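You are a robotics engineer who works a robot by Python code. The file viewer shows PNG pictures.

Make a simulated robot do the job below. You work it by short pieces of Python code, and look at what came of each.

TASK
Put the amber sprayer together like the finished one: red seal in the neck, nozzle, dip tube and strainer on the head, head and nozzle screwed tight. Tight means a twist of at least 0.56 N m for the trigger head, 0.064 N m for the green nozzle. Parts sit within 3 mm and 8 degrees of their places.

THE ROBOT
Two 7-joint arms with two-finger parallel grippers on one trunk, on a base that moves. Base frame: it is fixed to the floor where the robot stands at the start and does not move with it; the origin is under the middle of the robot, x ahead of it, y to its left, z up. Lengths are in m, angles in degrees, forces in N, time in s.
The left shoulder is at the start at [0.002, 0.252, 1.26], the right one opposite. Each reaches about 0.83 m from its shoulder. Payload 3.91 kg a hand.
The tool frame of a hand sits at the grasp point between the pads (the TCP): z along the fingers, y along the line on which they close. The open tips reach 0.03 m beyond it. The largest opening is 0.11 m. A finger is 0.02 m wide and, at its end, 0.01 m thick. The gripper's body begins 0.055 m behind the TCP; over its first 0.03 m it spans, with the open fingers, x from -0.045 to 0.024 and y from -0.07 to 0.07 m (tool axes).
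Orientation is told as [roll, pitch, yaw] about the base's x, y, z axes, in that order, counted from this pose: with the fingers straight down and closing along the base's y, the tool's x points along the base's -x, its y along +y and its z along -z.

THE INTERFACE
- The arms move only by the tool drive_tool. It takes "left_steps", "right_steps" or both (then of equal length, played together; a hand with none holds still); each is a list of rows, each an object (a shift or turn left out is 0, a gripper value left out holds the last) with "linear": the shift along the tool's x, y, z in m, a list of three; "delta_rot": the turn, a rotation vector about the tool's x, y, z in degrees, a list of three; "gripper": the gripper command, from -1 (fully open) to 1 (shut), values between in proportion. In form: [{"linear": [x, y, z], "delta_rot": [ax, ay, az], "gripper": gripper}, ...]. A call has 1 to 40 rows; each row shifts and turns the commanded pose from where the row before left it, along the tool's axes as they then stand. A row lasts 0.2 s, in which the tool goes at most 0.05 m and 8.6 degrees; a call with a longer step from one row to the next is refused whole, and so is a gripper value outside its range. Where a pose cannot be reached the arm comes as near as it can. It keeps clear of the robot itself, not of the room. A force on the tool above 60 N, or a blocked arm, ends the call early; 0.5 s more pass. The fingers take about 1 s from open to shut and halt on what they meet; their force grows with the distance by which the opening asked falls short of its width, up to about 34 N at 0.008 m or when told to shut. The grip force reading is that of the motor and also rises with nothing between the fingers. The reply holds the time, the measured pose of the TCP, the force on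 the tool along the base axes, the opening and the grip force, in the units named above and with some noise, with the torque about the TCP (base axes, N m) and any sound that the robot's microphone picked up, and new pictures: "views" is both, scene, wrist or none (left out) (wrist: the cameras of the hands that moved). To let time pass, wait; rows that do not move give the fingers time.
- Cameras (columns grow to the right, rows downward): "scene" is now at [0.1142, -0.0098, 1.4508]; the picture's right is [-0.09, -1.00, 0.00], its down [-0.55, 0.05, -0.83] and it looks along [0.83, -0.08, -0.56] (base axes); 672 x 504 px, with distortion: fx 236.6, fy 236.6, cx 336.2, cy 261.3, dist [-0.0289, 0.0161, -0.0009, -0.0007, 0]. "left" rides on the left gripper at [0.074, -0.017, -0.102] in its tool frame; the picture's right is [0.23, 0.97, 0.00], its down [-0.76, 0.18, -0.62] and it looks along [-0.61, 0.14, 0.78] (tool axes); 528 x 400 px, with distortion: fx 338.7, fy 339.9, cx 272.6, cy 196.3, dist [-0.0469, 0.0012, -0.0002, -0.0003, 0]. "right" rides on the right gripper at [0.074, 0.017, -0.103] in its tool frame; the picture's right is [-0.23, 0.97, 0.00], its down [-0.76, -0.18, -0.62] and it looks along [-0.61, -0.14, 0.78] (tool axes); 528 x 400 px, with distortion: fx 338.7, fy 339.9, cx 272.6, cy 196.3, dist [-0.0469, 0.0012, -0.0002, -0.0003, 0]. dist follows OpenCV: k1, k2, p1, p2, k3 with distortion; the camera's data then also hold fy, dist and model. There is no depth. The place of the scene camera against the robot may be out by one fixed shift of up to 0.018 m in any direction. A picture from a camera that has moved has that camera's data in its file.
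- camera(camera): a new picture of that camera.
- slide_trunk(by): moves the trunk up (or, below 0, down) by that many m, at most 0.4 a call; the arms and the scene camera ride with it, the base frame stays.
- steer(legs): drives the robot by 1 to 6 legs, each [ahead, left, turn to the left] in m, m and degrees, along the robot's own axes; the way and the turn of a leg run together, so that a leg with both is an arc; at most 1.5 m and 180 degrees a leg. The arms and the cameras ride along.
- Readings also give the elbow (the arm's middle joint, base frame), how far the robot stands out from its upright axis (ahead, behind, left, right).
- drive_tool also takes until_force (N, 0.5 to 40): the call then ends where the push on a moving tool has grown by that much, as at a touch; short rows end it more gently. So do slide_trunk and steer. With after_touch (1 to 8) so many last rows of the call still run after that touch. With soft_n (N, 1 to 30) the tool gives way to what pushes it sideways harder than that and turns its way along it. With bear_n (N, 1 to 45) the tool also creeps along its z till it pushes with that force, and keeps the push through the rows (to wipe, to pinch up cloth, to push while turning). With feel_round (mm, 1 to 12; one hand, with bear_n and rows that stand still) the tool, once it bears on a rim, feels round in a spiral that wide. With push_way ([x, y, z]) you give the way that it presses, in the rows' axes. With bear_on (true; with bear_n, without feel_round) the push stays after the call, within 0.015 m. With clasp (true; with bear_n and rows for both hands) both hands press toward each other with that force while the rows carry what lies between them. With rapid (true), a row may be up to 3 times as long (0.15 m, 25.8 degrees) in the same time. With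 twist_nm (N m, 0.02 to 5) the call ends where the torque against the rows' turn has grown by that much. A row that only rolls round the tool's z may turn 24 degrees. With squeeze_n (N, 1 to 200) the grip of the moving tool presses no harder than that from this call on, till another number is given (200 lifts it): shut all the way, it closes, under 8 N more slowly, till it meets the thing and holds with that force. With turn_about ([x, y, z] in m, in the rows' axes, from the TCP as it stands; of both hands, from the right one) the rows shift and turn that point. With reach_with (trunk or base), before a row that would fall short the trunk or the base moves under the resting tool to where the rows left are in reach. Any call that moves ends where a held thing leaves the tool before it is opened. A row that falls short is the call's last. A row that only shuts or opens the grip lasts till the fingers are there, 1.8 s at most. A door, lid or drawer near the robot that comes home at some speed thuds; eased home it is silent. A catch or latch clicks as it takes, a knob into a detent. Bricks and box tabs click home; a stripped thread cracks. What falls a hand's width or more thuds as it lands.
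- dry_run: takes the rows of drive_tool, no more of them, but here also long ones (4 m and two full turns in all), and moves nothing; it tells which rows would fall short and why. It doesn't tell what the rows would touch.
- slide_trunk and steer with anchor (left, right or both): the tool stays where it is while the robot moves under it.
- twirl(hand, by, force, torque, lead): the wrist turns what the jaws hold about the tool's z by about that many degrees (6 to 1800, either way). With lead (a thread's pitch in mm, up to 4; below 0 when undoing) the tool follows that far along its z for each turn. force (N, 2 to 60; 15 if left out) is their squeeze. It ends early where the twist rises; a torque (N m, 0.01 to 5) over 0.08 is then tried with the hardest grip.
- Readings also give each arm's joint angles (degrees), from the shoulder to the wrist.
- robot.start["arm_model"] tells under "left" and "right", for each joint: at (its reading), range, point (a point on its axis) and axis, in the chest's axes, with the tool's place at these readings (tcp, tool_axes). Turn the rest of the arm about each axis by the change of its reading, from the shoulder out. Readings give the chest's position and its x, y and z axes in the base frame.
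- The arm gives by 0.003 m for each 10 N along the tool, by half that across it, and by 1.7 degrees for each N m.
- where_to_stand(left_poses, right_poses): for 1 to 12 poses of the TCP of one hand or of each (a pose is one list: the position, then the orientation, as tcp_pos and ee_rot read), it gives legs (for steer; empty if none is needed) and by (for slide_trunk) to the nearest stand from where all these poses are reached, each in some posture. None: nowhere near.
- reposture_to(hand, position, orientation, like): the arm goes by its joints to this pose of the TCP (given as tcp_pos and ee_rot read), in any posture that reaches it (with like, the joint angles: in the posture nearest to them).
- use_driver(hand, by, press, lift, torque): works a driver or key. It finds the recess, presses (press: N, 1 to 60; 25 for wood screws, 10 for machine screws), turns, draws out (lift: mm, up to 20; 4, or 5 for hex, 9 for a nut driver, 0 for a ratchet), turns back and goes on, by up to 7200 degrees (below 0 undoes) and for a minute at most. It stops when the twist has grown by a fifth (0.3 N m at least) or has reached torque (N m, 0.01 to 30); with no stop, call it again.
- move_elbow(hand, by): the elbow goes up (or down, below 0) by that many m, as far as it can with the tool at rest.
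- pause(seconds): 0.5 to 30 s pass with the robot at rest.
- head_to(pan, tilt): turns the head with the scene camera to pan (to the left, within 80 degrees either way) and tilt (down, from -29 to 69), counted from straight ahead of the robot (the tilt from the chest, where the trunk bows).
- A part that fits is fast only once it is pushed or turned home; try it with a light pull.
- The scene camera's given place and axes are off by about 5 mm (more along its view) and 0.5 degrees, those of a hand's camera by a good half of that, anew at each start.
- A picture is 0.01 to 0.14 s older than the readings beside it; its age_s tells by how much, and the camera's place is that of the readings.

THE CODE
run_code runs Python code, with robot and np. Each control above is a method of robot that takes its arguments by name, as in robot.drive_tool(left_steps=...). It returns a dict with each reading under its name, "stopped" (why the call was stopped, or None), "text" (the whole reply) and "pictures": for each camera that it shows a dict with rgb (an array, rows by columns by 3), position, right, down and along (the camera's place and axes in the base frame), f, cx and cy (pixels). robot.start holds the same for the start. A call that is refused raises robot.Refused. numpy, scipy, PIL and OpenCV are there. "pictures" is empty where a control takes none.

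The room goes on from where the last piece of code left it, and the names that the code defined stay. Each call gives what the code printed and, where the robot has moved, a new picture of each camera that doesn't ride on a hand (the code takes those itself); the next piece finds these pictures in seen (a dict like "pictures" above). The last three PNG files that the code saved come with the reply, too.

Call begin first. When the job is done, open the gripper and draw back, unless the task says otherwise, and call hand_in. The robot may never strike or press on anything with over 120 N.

Request:
begin()

```text
The code runs in /workdir/runs/start0.
t: 0.0
left_tcp_pos: [0.3182, 0.4518, 1.236]
left_ee_rot: [-0.1, 0.0, -0.1]
left_force: [-0.3, -0.8, 0.5]
left_moment: [-0.04, -0.02, -0.01]
left_grip_width: 0.11
left_finger_force: 0.0
left_joint angles: [7.7, 112.5, 12.9, 111.7, -64.0, 93.6, -155.0]
left_elbow: [0.0299, 0.559, 1.3903]
right_tcp_pos: [0.2599, -0.148, 1.1494]
right_ee_rot: [0.0, 0.0, 0.0]
right_force: [-0.1, -0.1, 0.4]
right_moment: [0.03, -0.02, 0.0]
right_grip_width: 0.1097
right_finger_force: 0.1
right_joint angles: [167.7, 15.4, -146.7, 137.4, 142.7, -40.2, 59.1]
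right_elbow: [0.1328, -0.3249, 1.5577]
trunk travel left (down, up): [-0.514, 0.0]
robot x, y, heading: [0.0024, 0.001, -0.1]
stands out: [0.367, 0.28, 0.634, 0.397]
chest position: [-0.0175, -0.0009, 1.2624]
chest axes: [[0.9929, 0.0, -0.1193], [0.0, 1.0, 0.0], [0.1193, 0.0, 0.9929]]
head pan, tilt: [-5.3, 33.7]
at 0 s; pictures: scene
```

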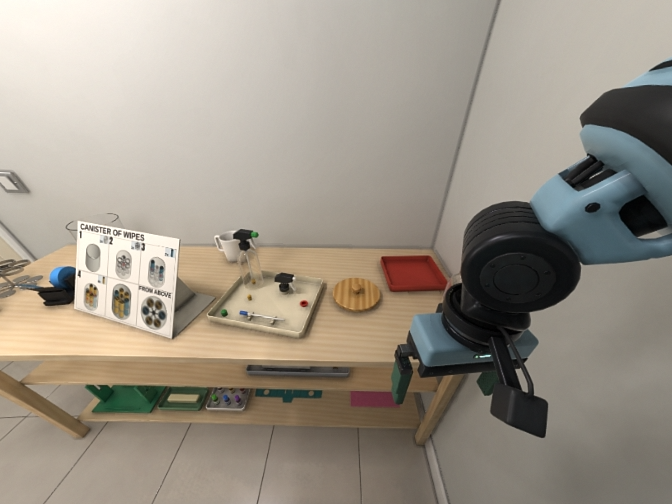

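```python
from PIL import Image
import cv2, json
print(robot.start.keys())
print(robot.start['arm_model'])
p=robot.start['pictures']['scene']
print({k:v for k,v in p.items() if k!='rgb'})
def save(p,name,box=None,s=1):
    im=Image.fromarray(p['rgb'])
    if box: im=im.crop(box)
    if s!=1: im=im.resize((int(im.width*s),int(im.height*s)),Image.LANCZOS)
    im.save(name)
save(p,'a.png',(190,215,350,345),6)
```

```text
dict_keys(['stopped', 'text', 't', 'left_tcp_pos', 'left_ee_rot', 'left_force', 'left_moment', 'left_grip_width', 'left_finger_force', 'left_joint angles', 'left_elbow', 'right_tcp_pos', 'right_ee_rot', 'right_force', 'right_moment', 'right_grip_width', 'right_finger_force', 'right_joint angles', 'right_elbow', 'trunk travel left (down, up)', 'robot x, y, heading', 'stands out', 'chest position', 'chest axes', 'head pan, tilt', 'pictures', 'arm_model'])
{'left': {'at': [7.69, 112.52, 12.9, 111.75, -64.02, 93.6, -155.03], 'range': [[-66.0, 170.0], [-23.0, 147.0], [-147.0, 147.0], [2.0, 144.0], [-164.0, 164.0], [-115.0, 115.0], [-172.0, 172.0]], 'point': [[0.02, 0.182, 0.0], [0.02, 0.252, 0.0], [0.0149, 0.3442, 0.0379], [0.0311, 0.5569, 0.1363], [0.1276, 0.5402, 0.1674], [0.3137, 0.4521, 0.203], [0.3203, 0.4521, 0.1484]], 'axis': [[0.0, -1.0, 0.0], [0.991, 0.0, 0.1338], [0.0512, -0.9238, -0.3795], [0.3418, 0.3733, -0.8625], [-0.8906, 0.4217, -0.1704], [0.4195, 0.9064, 0.0505], [-0.1195, -0.0001, 0.9928]], 'slides': [False, False, False, False, False, False, False], 'tcp': [0.3364, 0.4521, 0.0144], 'tool_axes': [[-0.9928, 0.0003, -0.1195], [0.0003, 1.0, 0.0001], [0.1195, 0.0001, -0.9928]]}, 'right': {'at': [167.65, 15.38, -146.68, 137.45, 142.74, -40.21, 59.12], 'range': [[-66.0, 170.0], [-23.0, 147.0], [-147.0, 147.0], [2.0, 144.0], [-164.0, 164.0], [-115.0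, 115.0], [-172.0, 172.0]], 'point': [[0.02, -0.182, 0.0], [0.02, -0.252, 0.0], [0.0406, -0.2785, 0.094], [0.114, -0.3244, 0.3124], [0.1784, -0.2636, 0.26], [0.2663, -0.148, 0.11], [0.273, -0.148, 0.0554]], 'axis': [[0.0, -1.0, 0.0], [0.9769, 0.0, -0.2138], [0.2062, -0.2652, 0.9419], [-0.4892, 0.8057, 0.3339], [0.4212, 0.5535, -0.7185], [0.8517, -0.5136, 0.1036], [0.1204, -0.0005, -0.9927]], 'slides': [False, False, False, False, False, False, False], 'tcp': [0.2892, -0.1481, -0.0787], 'tool_axes': [[-0.9927, 0.0006, -0.1204], [0.0006, 1.0, -0.0005], [0.1204, -0.0005, -0.9927]]}}
{'position': array([ 0.1142, -0.0098,  1.4508]), 'right': array([-0.0917, -0.9958,  0.    ]), 'down': array([-0.5532,  0.0509, -0.8315]), 'along': array([ 0.828 , -0.0762, -0.5556]), 'f': 236.6, 'cx': 336.2, 'cy': 261.3, 'fy': 236.6, 'dist': array([-0.0289,  0.0161, -0.0009, -0.0007,  0.    ]), 'model': 'radial', 'age_s': 0.07}
at 0 s; pictures: a.png
```

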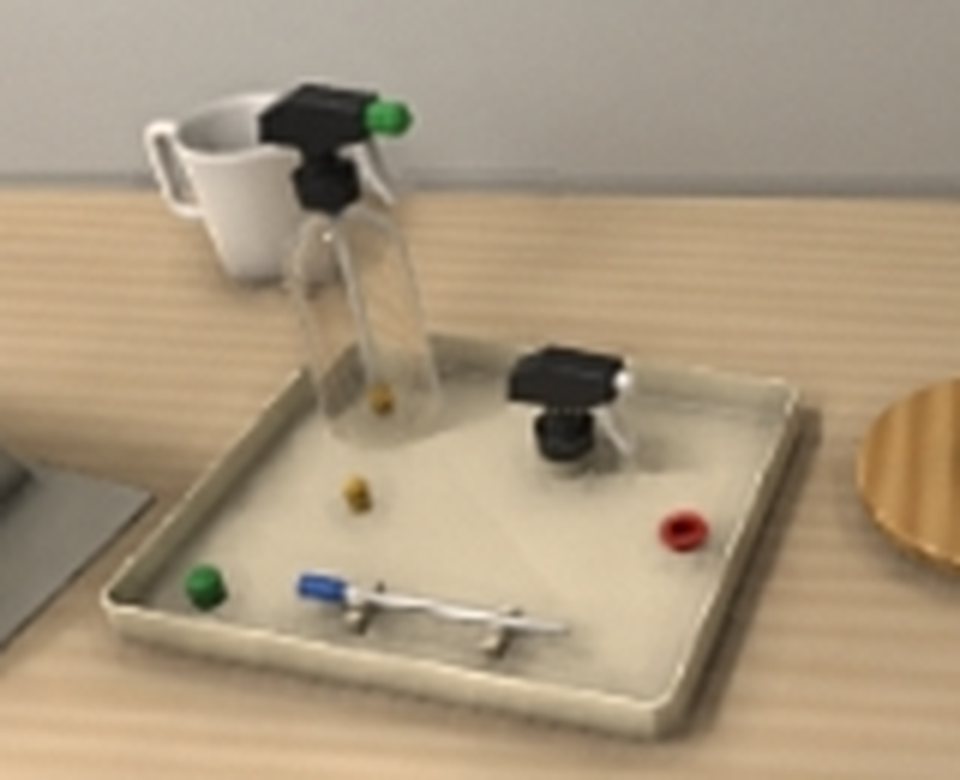

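```python
r=robot.head_to(pan=35,tilt=35); save(r['pictures']['scene'],'a.png',None,2)
r=robot.head_to(pan=-30,tilt=40); save(r['pictures']['scene'],'b.png',None,2)
r=robot.camera(camera='right'); save(r['pictures']['right'],'c.png',None,2)
```

```text
at 3 s; pictures: scene, a.png, b.png, c.png
```

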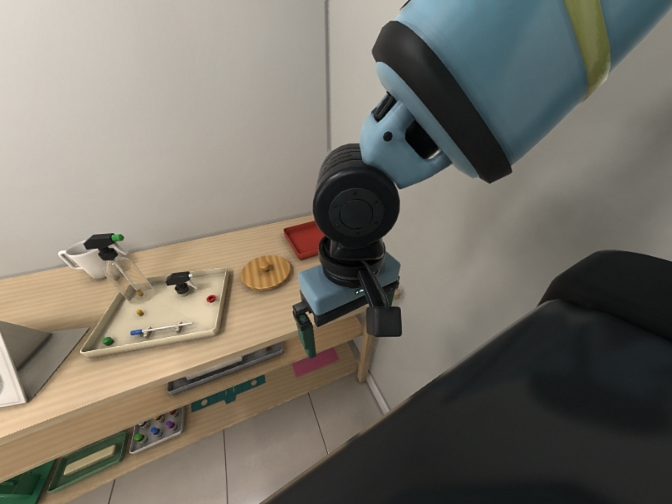

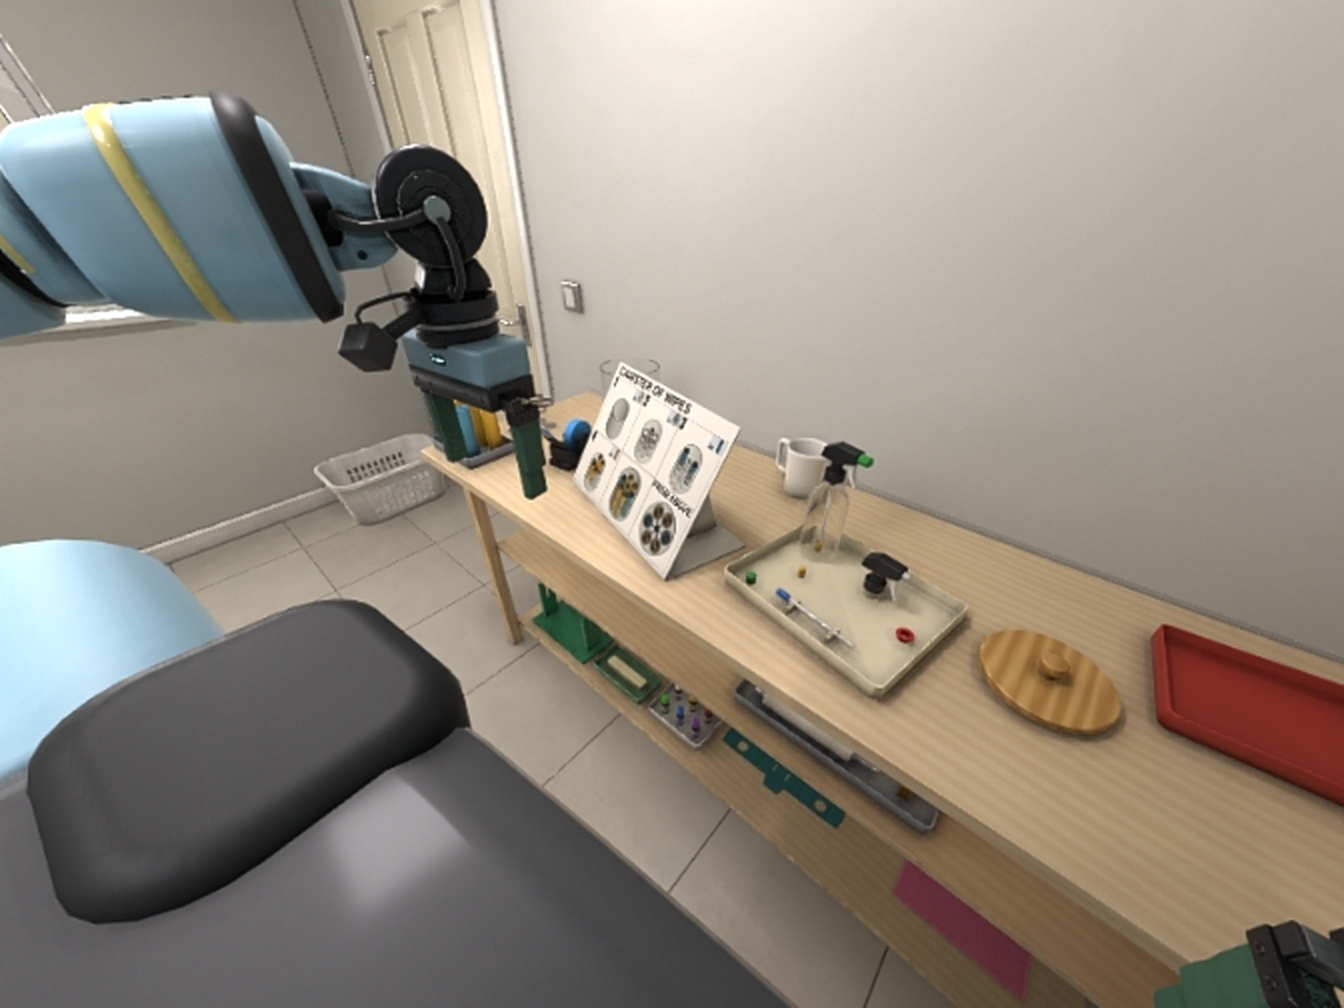

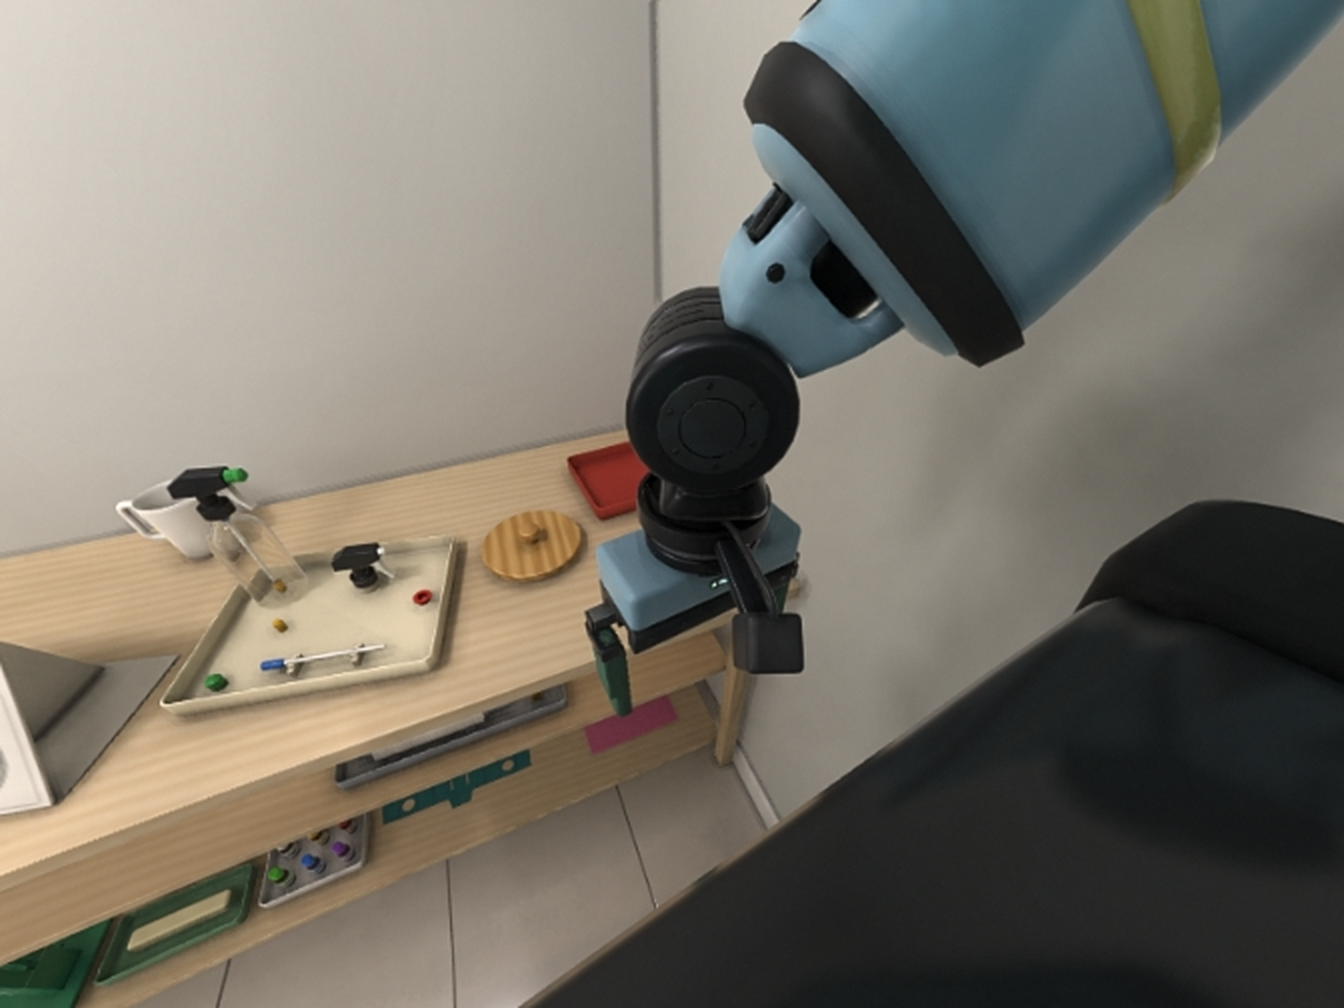

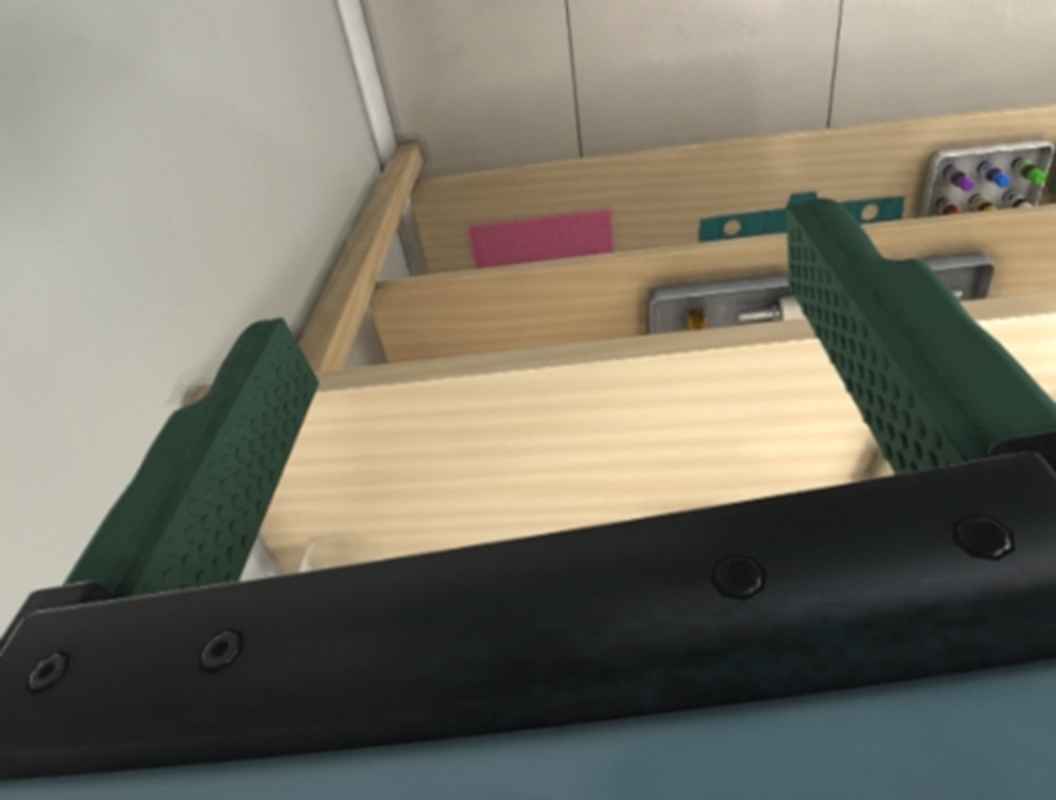

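```python
from scipy.spatial.transform import Rotation as Rot
R0=np.diag([-1.,1.,-1.])
def Rof(rpy): return Rot.from_euler('xyz',rpy,degrees=True).as_matrix()@R0
def rpyof(R): return Rot.from_matrix(R@R0.T).as_euler('xyz',degrees=True)
def K(p): return np.array([[p['f'],0,p['cx']],[0,p.get('fy',p['f']),p['cy']],[0,0,1.]])
def ray(p,u,v):
    x=cv2.undistortPoints(np.array([[[u,v]]],float),K(p),np.array(p['dist'],float))[0,0]
    d=p['right']*x[0]+p['down']*x[1]+p['along']
    return np.array(p['position']),d/np.linalg.norm(d)
def onz(p,u,v,z):
    o,d=ray(p,u,v); return o+d*(z-o[2])/d[2]
def proj(p,X):
    X=np.atleast_2d(X)-p['position']
    C=np.stack([X@p['right'],X@p['down'],X@p['along']],1)
    return cv2.projectPoints(C,np.zeros(3),np.zeros(3),K(p),np.array(p['dist'],float))[0][:,0]
def tri(obs):
    A=np.zeros((3,3));b=np.zeros(3);rs=[]
    for p,u,v in obs:
        o,d=ray(p,u,v);M=np.eye(3)-np.outer(d,d);A+=M;b+=M@o;rs.append((o,M))
    X=np.linalg.solve(A,b)
    return X,[round(float(np.linalg.norm(M@(X-o))),4) for o,M in rs]
np.set_printoptions(precision=4,suppress=True)
r=robot.head_to(pan=50,tilt=25); save(r['pictures']['scene'],'a.png',None,2)
r=robot.head_to(pan=-5,tilt=35); save(r['pictures']['scene'],'b.png',(380,220,540,340),6)
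print(r['text'])
r=robot.camera(camera='left'); save(r['pictures']['left'],'c.png',None,2)
```

```text
t: 6.8
left_tcp_pos: [0.3182, 0.4518, 1.236]
left_ee_rot: [-0.1, 0.0, -0.1]
left_force: [-0.7, 0.6, -0.6]
left_moment: [0.01, -0.01, -0.01]
left_grip_width: 0.11
left_finger_force: 0.0
left_joint angles: [7.7, 112.5, 12.9, 111.7, -64.0, 93.6, -155.0]
left_elbow: [0.0299, 0.559, 1.3903]
right_tcp_pos: [0.2599, -0.148, 1.1494]
right_ee_rot: [0.0, 0.0, 0.0]
right_force: [0.3, -0.2, 0.2]
right_moment: [0.0, 0.01, 0.0]
right_grip_width: 0.1097
right_finger_force: 0.0
right_joint angles: [167.7, 15.4, -146.7, 137.4, 142.7, -40.2, 59.1]
right_elbow: [0.1328, -0.3249, 1.5577]
trunk travel left (down, up): [-0.514, 0.0]
robot x, y, heading: [0.0024, 0.001, -0.1]
stands out: [0.367, 0.28, 0.634, 0.397]
chest position: [-0.0175, -0.0009, 1.2624]
chest axes: [[0.9929, 0.0, -0.1193], [0.0, 1.0, 0.0], [0.1193, 0.0, 0.9929]]
head pan, tilt: [-5.0, 35.1]
at 7 s; pictures: scene, a.png, b.png, c.png
```

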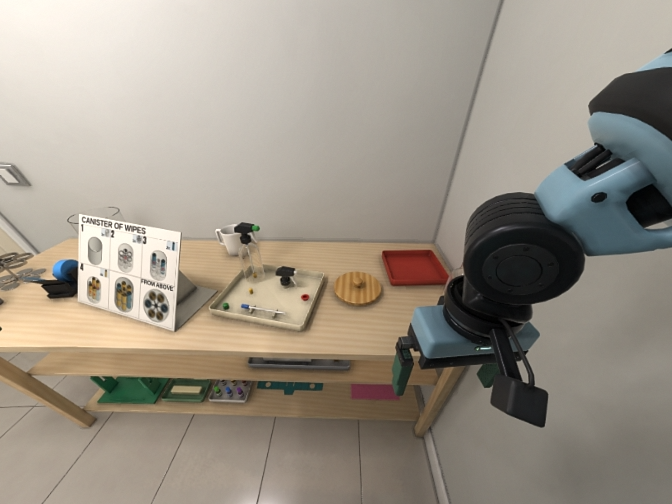

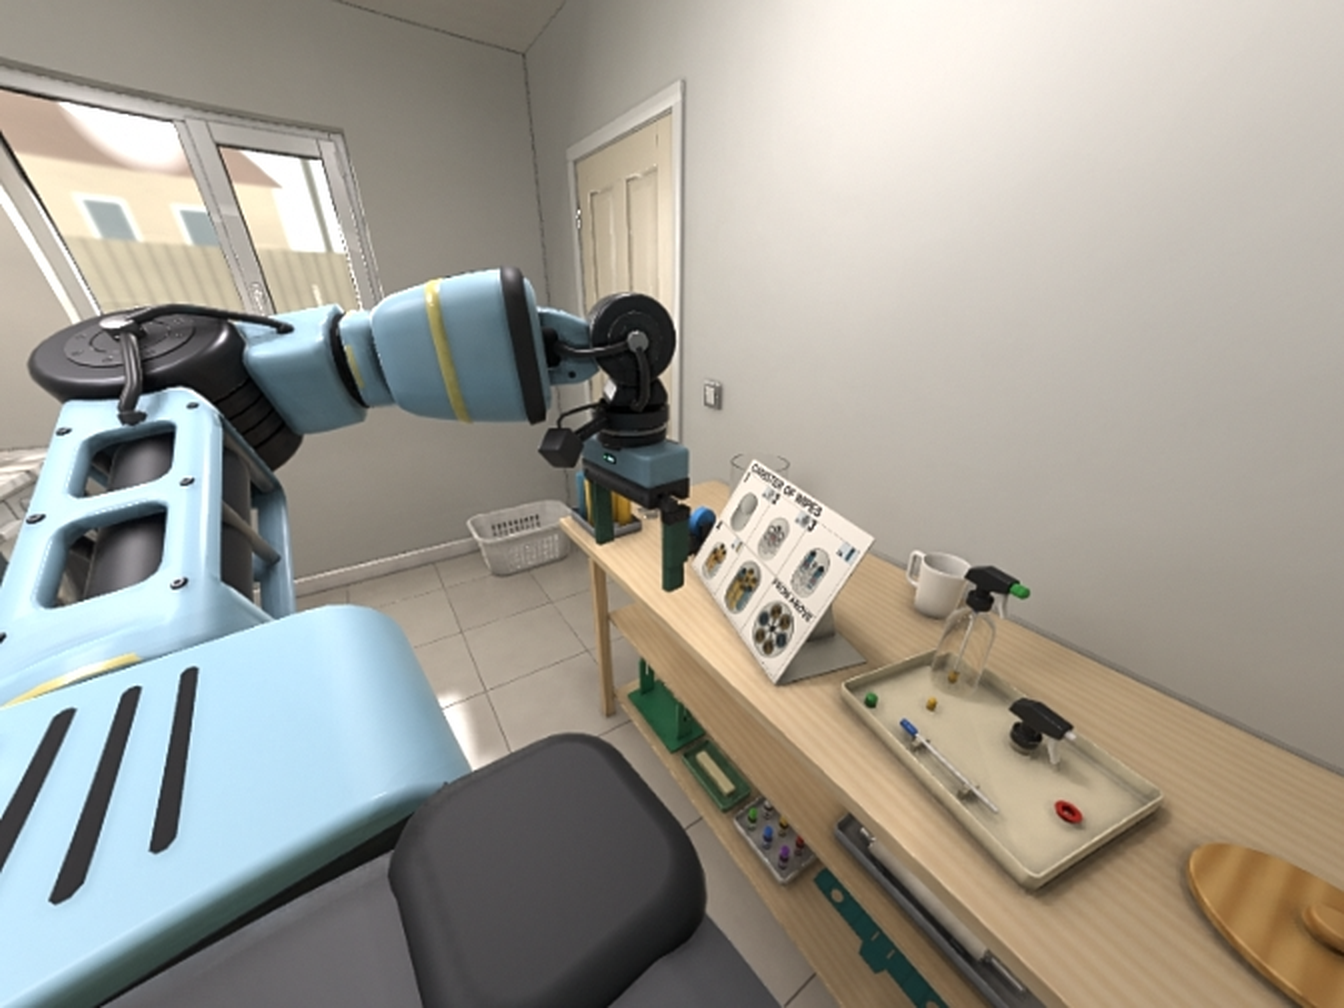

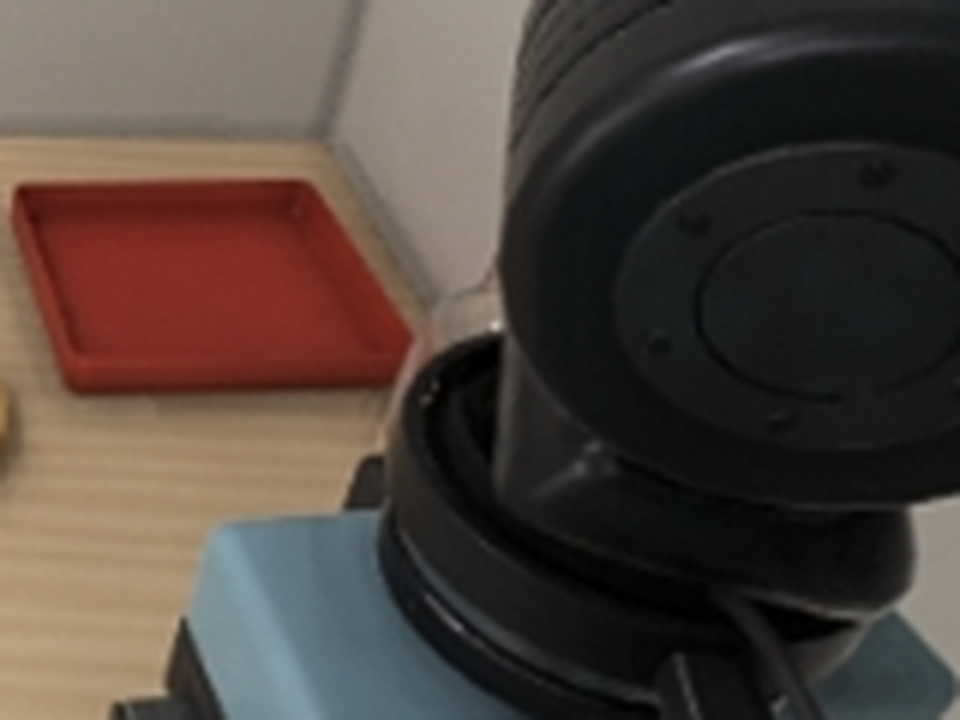

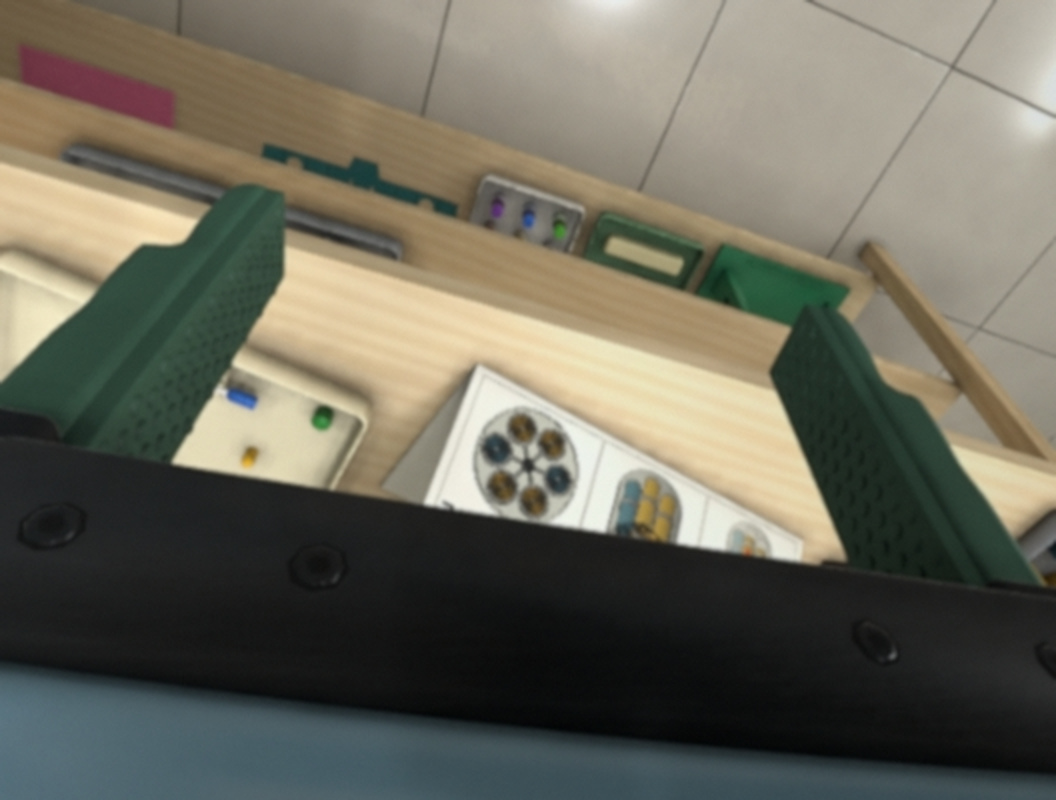

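```python
pl=r['pictures']['left']
ps=robot.camera(camera='scene')['pictures']['scene']
print(tri([(ps,226,306),(pl,161,208.5)]), tri([(ps,251,291),(pl,124.5,228.5)]))
S={}
def upd(r):
    for k,v in r.items():
        if k not in('pictures','text'): S[k]=v
    return r
upd(r); upd(robot.pause(seconds=0.5))
def pose(h): return np.array(S[h+'_tcp_pos']),Rof(S[h+'_ee_rot'])
def rows_between(p0,Ra,p1,Rb,step=0.03,astep=7,nmin=1):
    rv=Rot.from_matrix(Ra.T@Rb).as_rotvec()
    n=int(max(nmin,np.ceil(np.linalg.norm(p1-p0)/step),np.ceil(np.degrees(np.linalg.norm(rv))/astep)))
    rows=[];Rc=Ra
    for i in range(n):
        rows.append({'linear':list(map(float,Rc.T@(p1-p0)/n)),'delta_rot':list(map(float,np.degrees(rv)/n))})
        Rc=Rc@Rot.from_rotvec(rv/n).as_matrix()
    return rows
def brief(r,hs=('left','right')):
    s='t=%s stopped=%s'%(r.get('t'),r.get('stopped'))
    for h in hs:
        if h+'_tcp_pos' in r: s+='\n %s p=%s rpy=%s F=%s M=%s w=%s gf=%s'%(h,r[h+'_tcp_pos'],r[h+'_ee_rot'],r[h+'_force'],r[h+'_moment'],r[h+'_grip_width'],r[h+'_finger_force'])
    known=set(robot.start.keys())
    ex={k:v for k,v in r.items() if k not in known}
    if ex: s+='\n '+str(ex)
    print(s)
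print(np.round([onz(ps,u,v,0.76) for u,v in [(436,242),(455,345),(10,350),(226,306)]],3))
print([onz(ps,u,v,0.0) for u,v in [(432,445),(445,500)]])
```

```text
(array([0.7132, 0.3201, 0.8509]), [0.0081, 0.0081]) (array([0.7832, 0.2487, 0.8522]), [0.0077, 0.0077])
[[ 1.233 -0.684  0.76 ]
 [ 0.563 -0.453  0.76 ]
 [ 0.676  1.014  0.76 ]
 [ 0.818  0.373  0.76 ]]
[array([ 0.5032, -0.5334, -0.    ]), array([ 0.3074, -0.5067,  0.    ])]
at 7 s; pictures: scene
```

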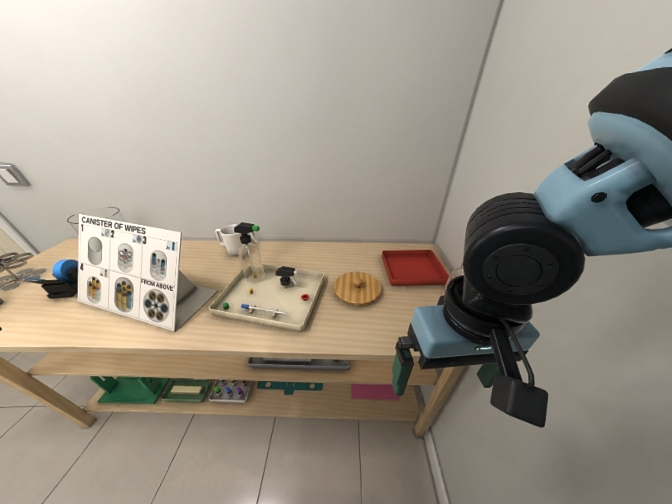

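```python
def go(h,p=None,R=None,step=0.03,astep=7,grip=None,quiet=False,**kw):
    p0,Ra=pose(h)
    p=p0 if p is None else np.array(p,float)
    if R is None: R=Ra
    elif np.shape(R)==(3,): R=Rof(R)
    rows=rows_between(p0,Ra,p,R,step,astep)
    if grip is not None: rows[0]['gripper']=float(grip)
    for i in range(0,len(rows),40):
        r=upd(robot.drive_tool(**{h+'_steps':rows[i:i+40]},**kw))
        if r['stopped']: break
    if not quiet: brief(r,(h,))
    return r
def dry(h,p,R=None,step=0.03):
    p0,Ra=pose(h)
    if R is None: R=Ra
    elif np.shape(R)==(3,): R=Rof(R)
    rows=rows_between(p0,Ra,np.array(p,float),R,0.05,8.5)
    r=robot.dry_run(**{h+'_steps':rows[:40]}); print(r['text']); return r
def cam(c): return robot.camera(camera=c)['pictures'][c]
dry('right',[0.3,-0.05,1.0])
r=go('right',[0.3,-0.05,1.0]); print(r['text'])
ps=cam('scene'); save(ps,'a.png',(380,220,540,340),6)
```

```text
every row is in reach
t=9.3 stopped=None
 right p=[0.3006, -0.0503, 1.0006] rpy=[0.0, 0.0, 0.0] F=[0.7, -0.2, -0.1] M=[-0.01, 0.0, 0.0] w=0.1097 gf=0.1
 {"right joints allow a turn about the tool's z of": [90.0, -270.0]}
t: 9.3
left_tcp_pos: [0.3177, 0.4516, 1.2362]
left_ee_rot: [-0.1, 0.0, -0.1]
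left_force: [0.1, 0.8, -0.2]
left_moment: [0.0, 0.0, -0.02]
left_grip_width: 0.11
left_finger_force: 0.0
left_joint angles: [8.2, 112.5, 12.8, 111.8, -64.0, 93.7, -155.0]
left_elbow: [0.0299, 0.559, 1.3903]
right_tcp_pos: [0.3006, -0.0503, 1.0006]
right_ee_rot: [0.0, 0.0, 0.0]
right_force: [0.7, -0.2, -0.1]
right_moment: [-0.01, 0.0, 0.0]
right_grip_width: 0.1097
right_finger_force: 0.1
right_joint angles: [126.3, 7.2, -131.9, 121.4, 100.9, -44.7, 98.4]
right_elbow: [0.3023, -0.2733, 1.4062]
right joints allow a turn about the tool's z of: [90.0, -270.0]
trunk travel left (down, up): [-0.514, 0.0]
robot x, y, heading: [0.0024, 0.001, -0.1]
stands out: [0.378, 0.28, 0.633, 0.348]
chest position: [-0.0172, -0.0011, 1.2619]
chest axes: [[0.9925, 0.0, -0.1225], [0.0, 1.0, 0.0001], [0.1225, -0.0001, 0.9925]]
head pan, tilt: [-5.0, 35.1]
at 9 s; pictures: scene, a.png
```

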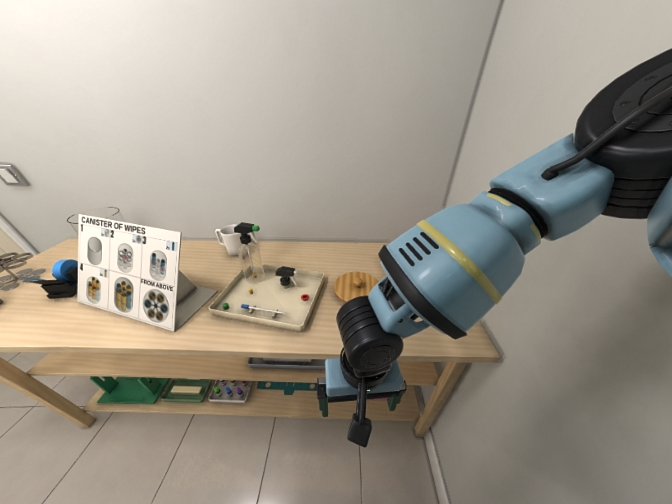

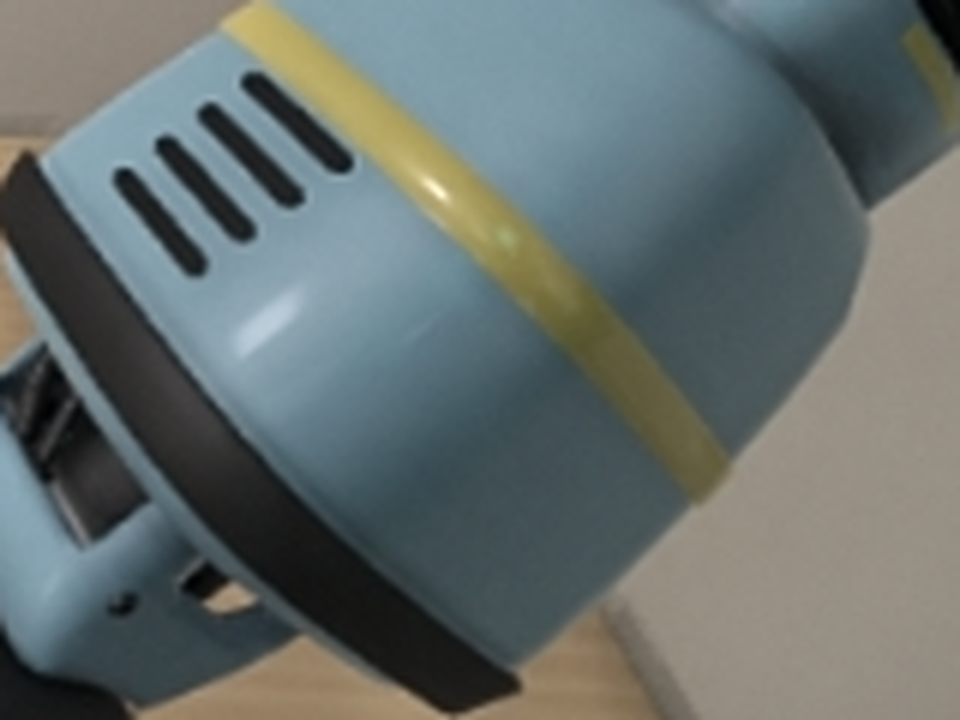

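```python
print(np.round([onz(ps,u,v,0.84) for u,v in [(436,242),(500,358),(10,348),(250,350)]],3))
r=upd(robot.steer(legs=[[0,0.12,-5]])); brief(r); print(r['robot x, y, heading'])
dry('right',[0.36,-0.2,1.12],[0,-30,-25])
```

```text
[[ 1.104 -0.606  0.84 ]
 [ 0.458 -0.508  0.84 ]
 [ 0.619  0.902  0.84 ]
 [ 0.549  0.206  0.84 ]]
t=11.2 stopped=None
 left p=[0.3606, 0.5403, 1.2375] rpy=[-0.1, 0.0, -5.1] F=[0.6, 0.1, 1.0] M=[0.03, 0.01, -0.02] w=0.11 gf=0.2
 right p=[0.3004, 0.0425, 1.0002] rpy=[0.0, 0.0, -5.0] F=[0.8, -1.0, 0.0] M=[0.01, 0.03, 0.0] w=0.1097 gf=0.2
[0.0034, 0.1234, -5.1]
every row is in reach
at 11 s; pictures: scene
```

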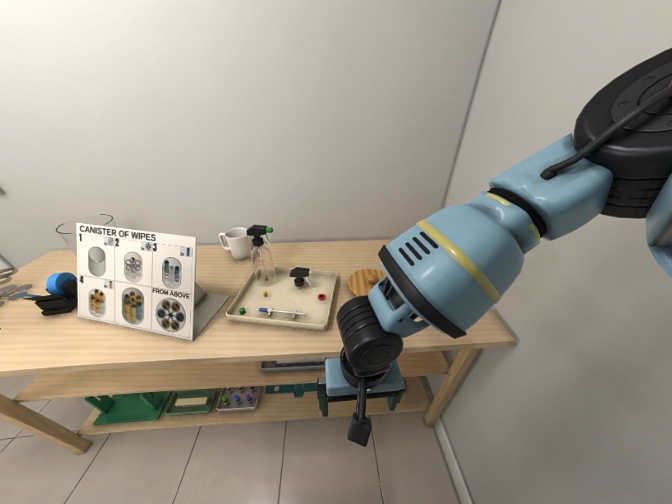

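```python
r=go('right',[0.36,-0.2,1.12],[0,-30,-25]); print(r['right_elbow'],r['right_joint angles'])
pr1=cam('right'); save(pr1,'a.png',None,2)
```

```text
t=13.5 stopped=stopped in row 10 (right hand): the arm was blocked (forearm on something outside); the commanded pose is now the measured one
 right p=[0.3479, -0.1499, 1.0975] rpy=[-1.0, -24.3, -20.8] F=[-0.2, 0.0, -0.4] M=[0.01, 0.01, -0.02] w=0.1097 gf=0.0
 {"right joints allow a turn about the tool's z of": [70.0, -280.0], 'the right forearm leant on something, up to 25 N': '', 'stops so far': 1, 'stopped in row 10 (right hand)': 'the arm was blocked (forearm on something outside); the commanded pose is now the measured one'}
[0.1635, -0.3882, 1.372] [130.8, 50.8, -125.3, 137.1, 73.5, -74.2, 102.1]
at 13 s; pictures: scene, a.png
```

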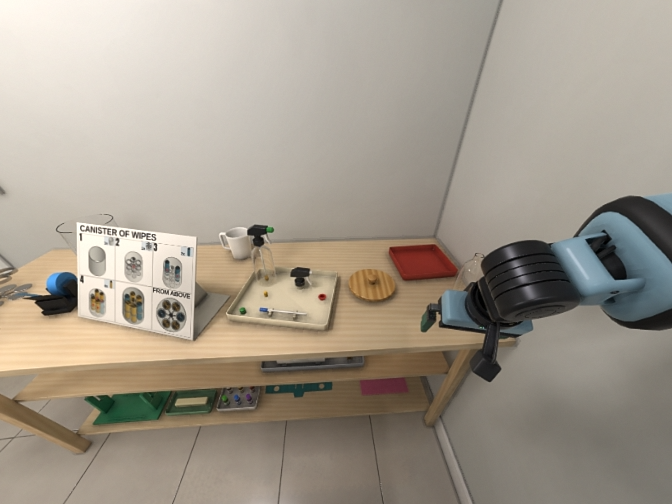

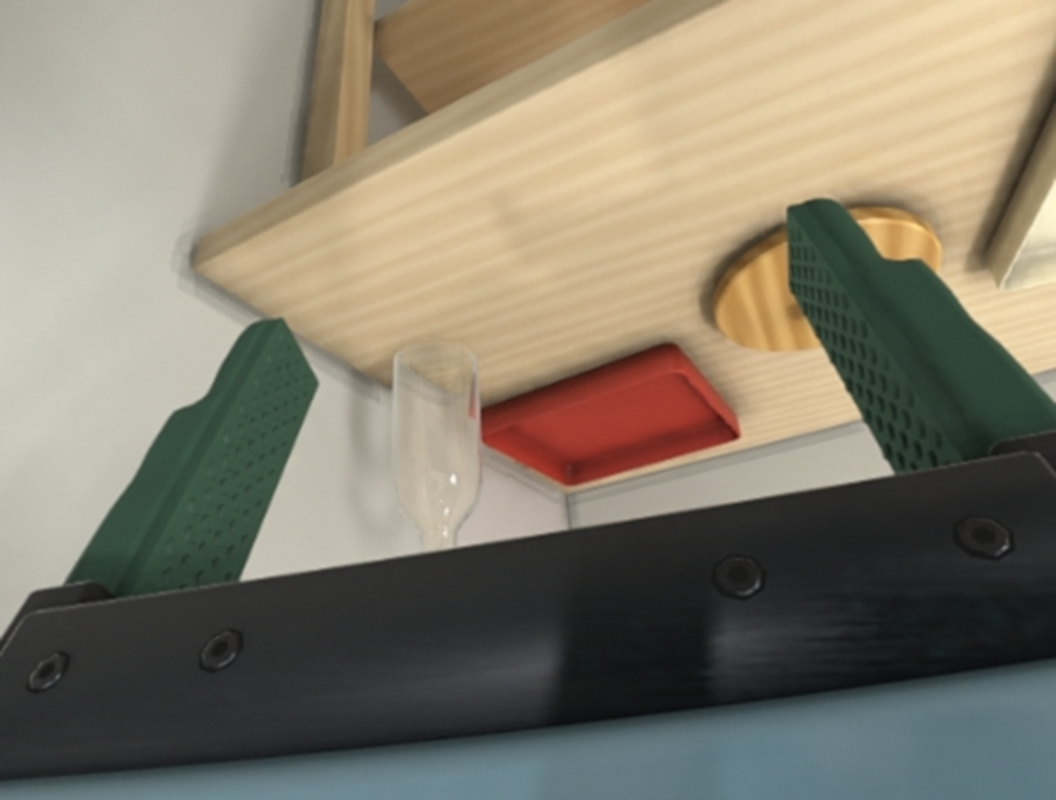

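```python
ps=cam('scene'); save(ps,'b.png',(430,230,510,310),10)
save(pr1,'a.png',(170,150,290,290),6)
r=go('right',[0.33,-0.07,1.08],[0,-20,-15]); print(r['right_elbow'],r['right_joint angles'])
print(onz(pr1,218,186,0.84), onz(pr1,98,134,0.84), onz(pr1,283,244,0.84))
```

```text
t=14.5 stopped=None
 right p=[0.3289, -0.0714, 1.0797] rpy=[-0.2, -20.1, -14.8] F=[0.4, 0.8, -0.7] M=[-0.02, 0.02, -0.01] w=0.1097 gf=0.1
 {"right joints allow a turn about the tool's z of": [60.0, -290.0], 'the right forearm leant on something, up to 5 N': '', 'stops so far': 1}
[0.2225, -0.3337, 1.3803] [125.4, 37.6, -119.9, 137.3, 76.5, -71.8, 109.5]
[ 0.679  -0.4644  0.84  ] [ 0.452  -0.4932  0.84  ] [ 1.0494 -0.5473  0.84  ]
at 14 s; pictures: scene, b.png, a.png
```

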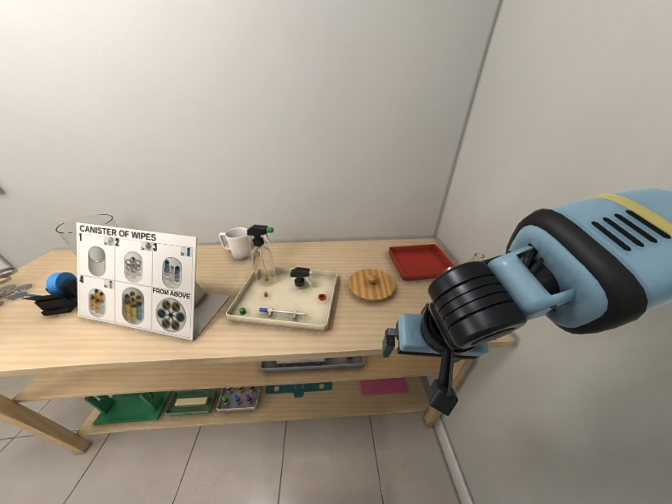

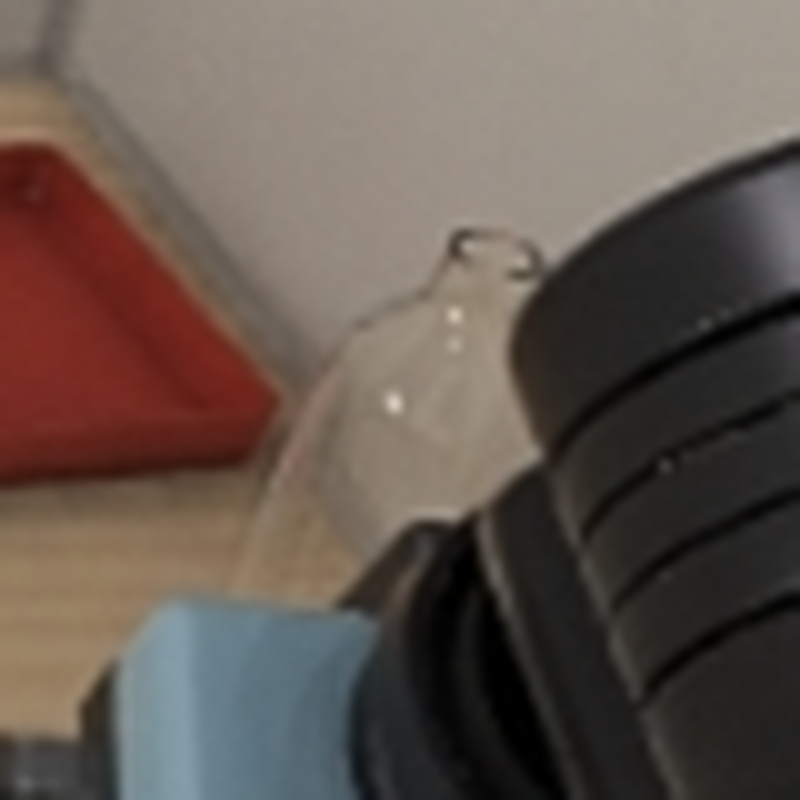

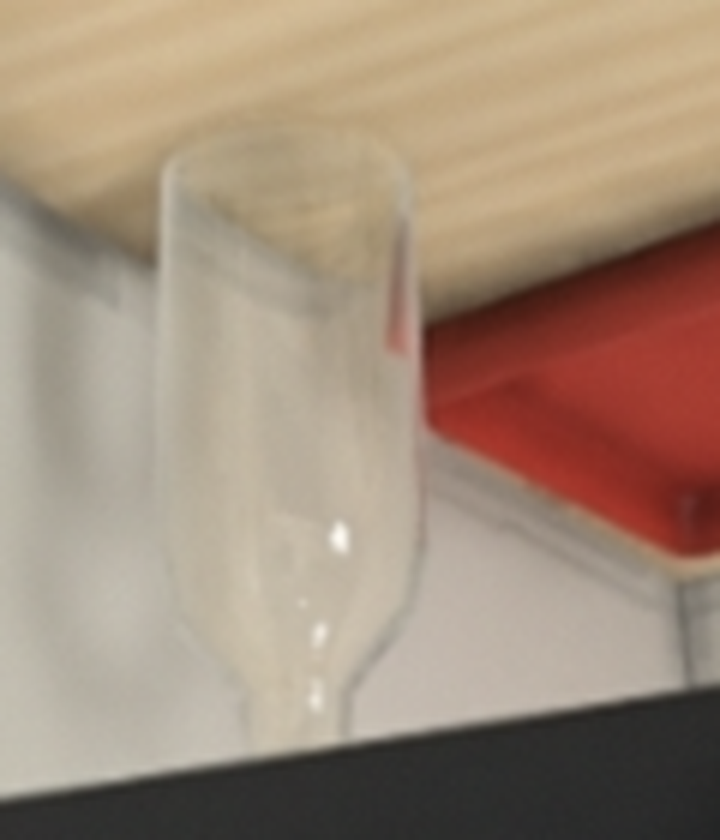

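```python
r=go('right',[0.33,-0.05,1.15],[0,0,-5]); print(r['right_elbow'],r['right_joint angles'])
r=upd(robot.steer(legs=[[0.0,0.1,-1],[0.15,0,0]])); brief(r); print(r['robot x, y, heading'],r['stands out'])
r=upd(robot.head_to(pan=0,tilt=45))
ps=cam('scene'); save(ps,'a.png',(230,170,430,320),5)
```

```text
t=15.7 stopped=None
 right p=[0.3288, -0.0496, 1.1506] rpy=[0.4, -0.1, -4.8] F=[0.1, 0.6, 1.2] M=[-0.04, -0.01, -0.01] w=0.1097 gf=0.1
 {"right joints allow a turn about the tool's z of": [110.0, -250.0], 'stops so far': 1}
[0.2139, -0.3329, 1.3972] [127.8, 37.4, -110.0, 122.1, 110.8, -77.1, 77.8]
t=18.8 stopped=None
 left p=[0.5285, 0.62, 1.2371] rpy=[0.0, 0.0, -5.9] F=[-0.2, -0.1, -0.2] M=[0.0, 0.02, 0.0] w=0.11 gf=0.0
 right p=[0.4867, 0.029, 1.1515] rpy=[0.3, 0.0, -5.9] F=[0.0, -1.2, 0.1] M=[0.04, 0.0, -0.02] w=0.1097 gf=0.0
 {'stops so far': 1}
[0.1638, 0.2098, -6.2] [0.383, 0.28, 0.633, 0.504]
at 20 s; pictures: scene, a.png
```

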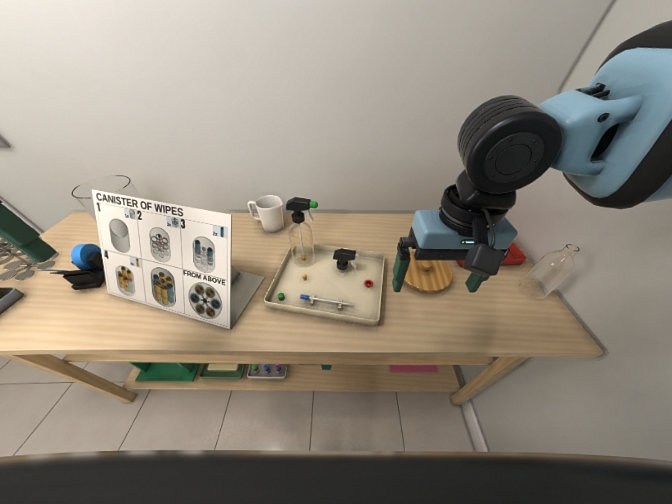

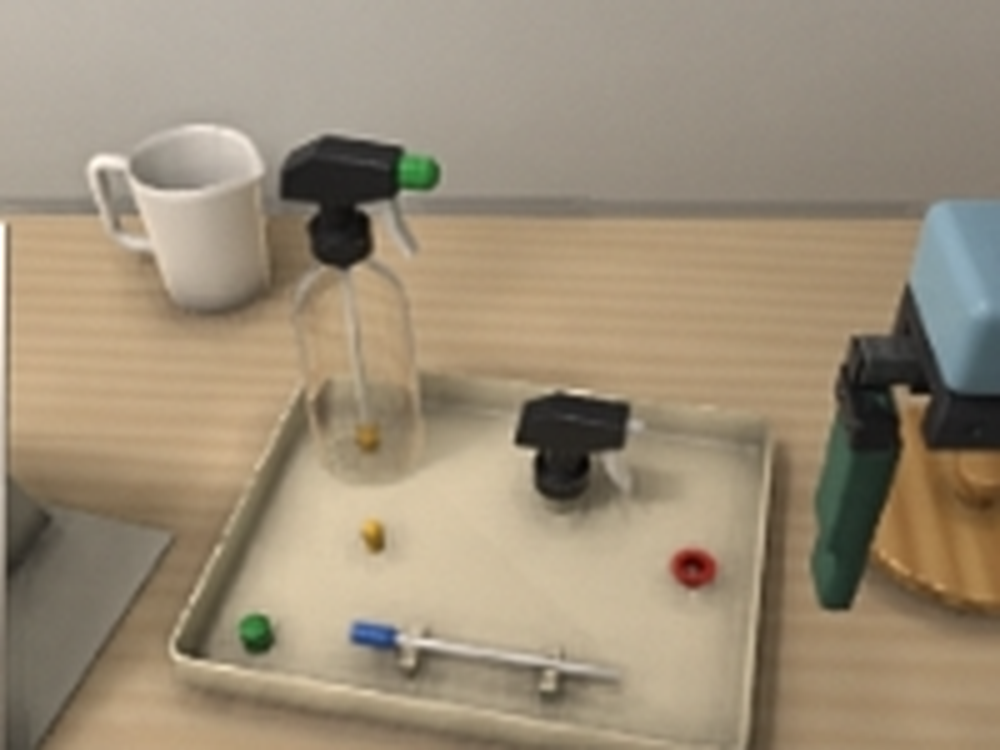

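```python
ps2=ps
for n,(u,v) in dict(noz=(281,296.5),strain=(304.5,277),seal=(368.7,283.5),blue=(304.5,297),tip=(354,305),head=(342.5,264),fin=(304,260),bot=(535,287)).items():
    print(n,onz(ps,u,v,0.85))
dry('right',[0.62,0.16,1.03],[0,0,-6])
r=go('right',[0.62,0.16,1.03],[0,0,-6]); print(r['right_elbow'],r['right_joint angles'])
pa=cam('right'); save(pa,'a.png',None,2.5)
```

```text
noz [0.7158 0.3142 0.85  ]
strain [0.7872 0.2423 0.85  ]
seal [0.7379 0.0395 0.85  ]
blue [0.7065 0.2433 0.85  ]
tip [0.662 0.099 0.85 ]
head [0.833  0.1116 0.85  ]
fin [0.8667 0.2431 0.85  ]
bot [ 0.6657 -0.4839  0.85  ]
every row is in reach
t=22.0 stopped=None
 right p=[0.6214, 0.16, 1.0306] rpy=[0.0, -0.1, -5.9] F=[-1.0, 0.7, 0.0] M=[-0.01, -0.04, 0.01] w=0.1097 gf=0.1
 {"right joints allow a turn about the tool's z of": [120.0, -240.0], 'stops so far': 1}
[0.4661, -0.093, 1.3118] [107.5, 6.8, -112.2, 81.8, 104.3, -71.2, 70.4]
at 22 s; pictures: scene, a.png
```

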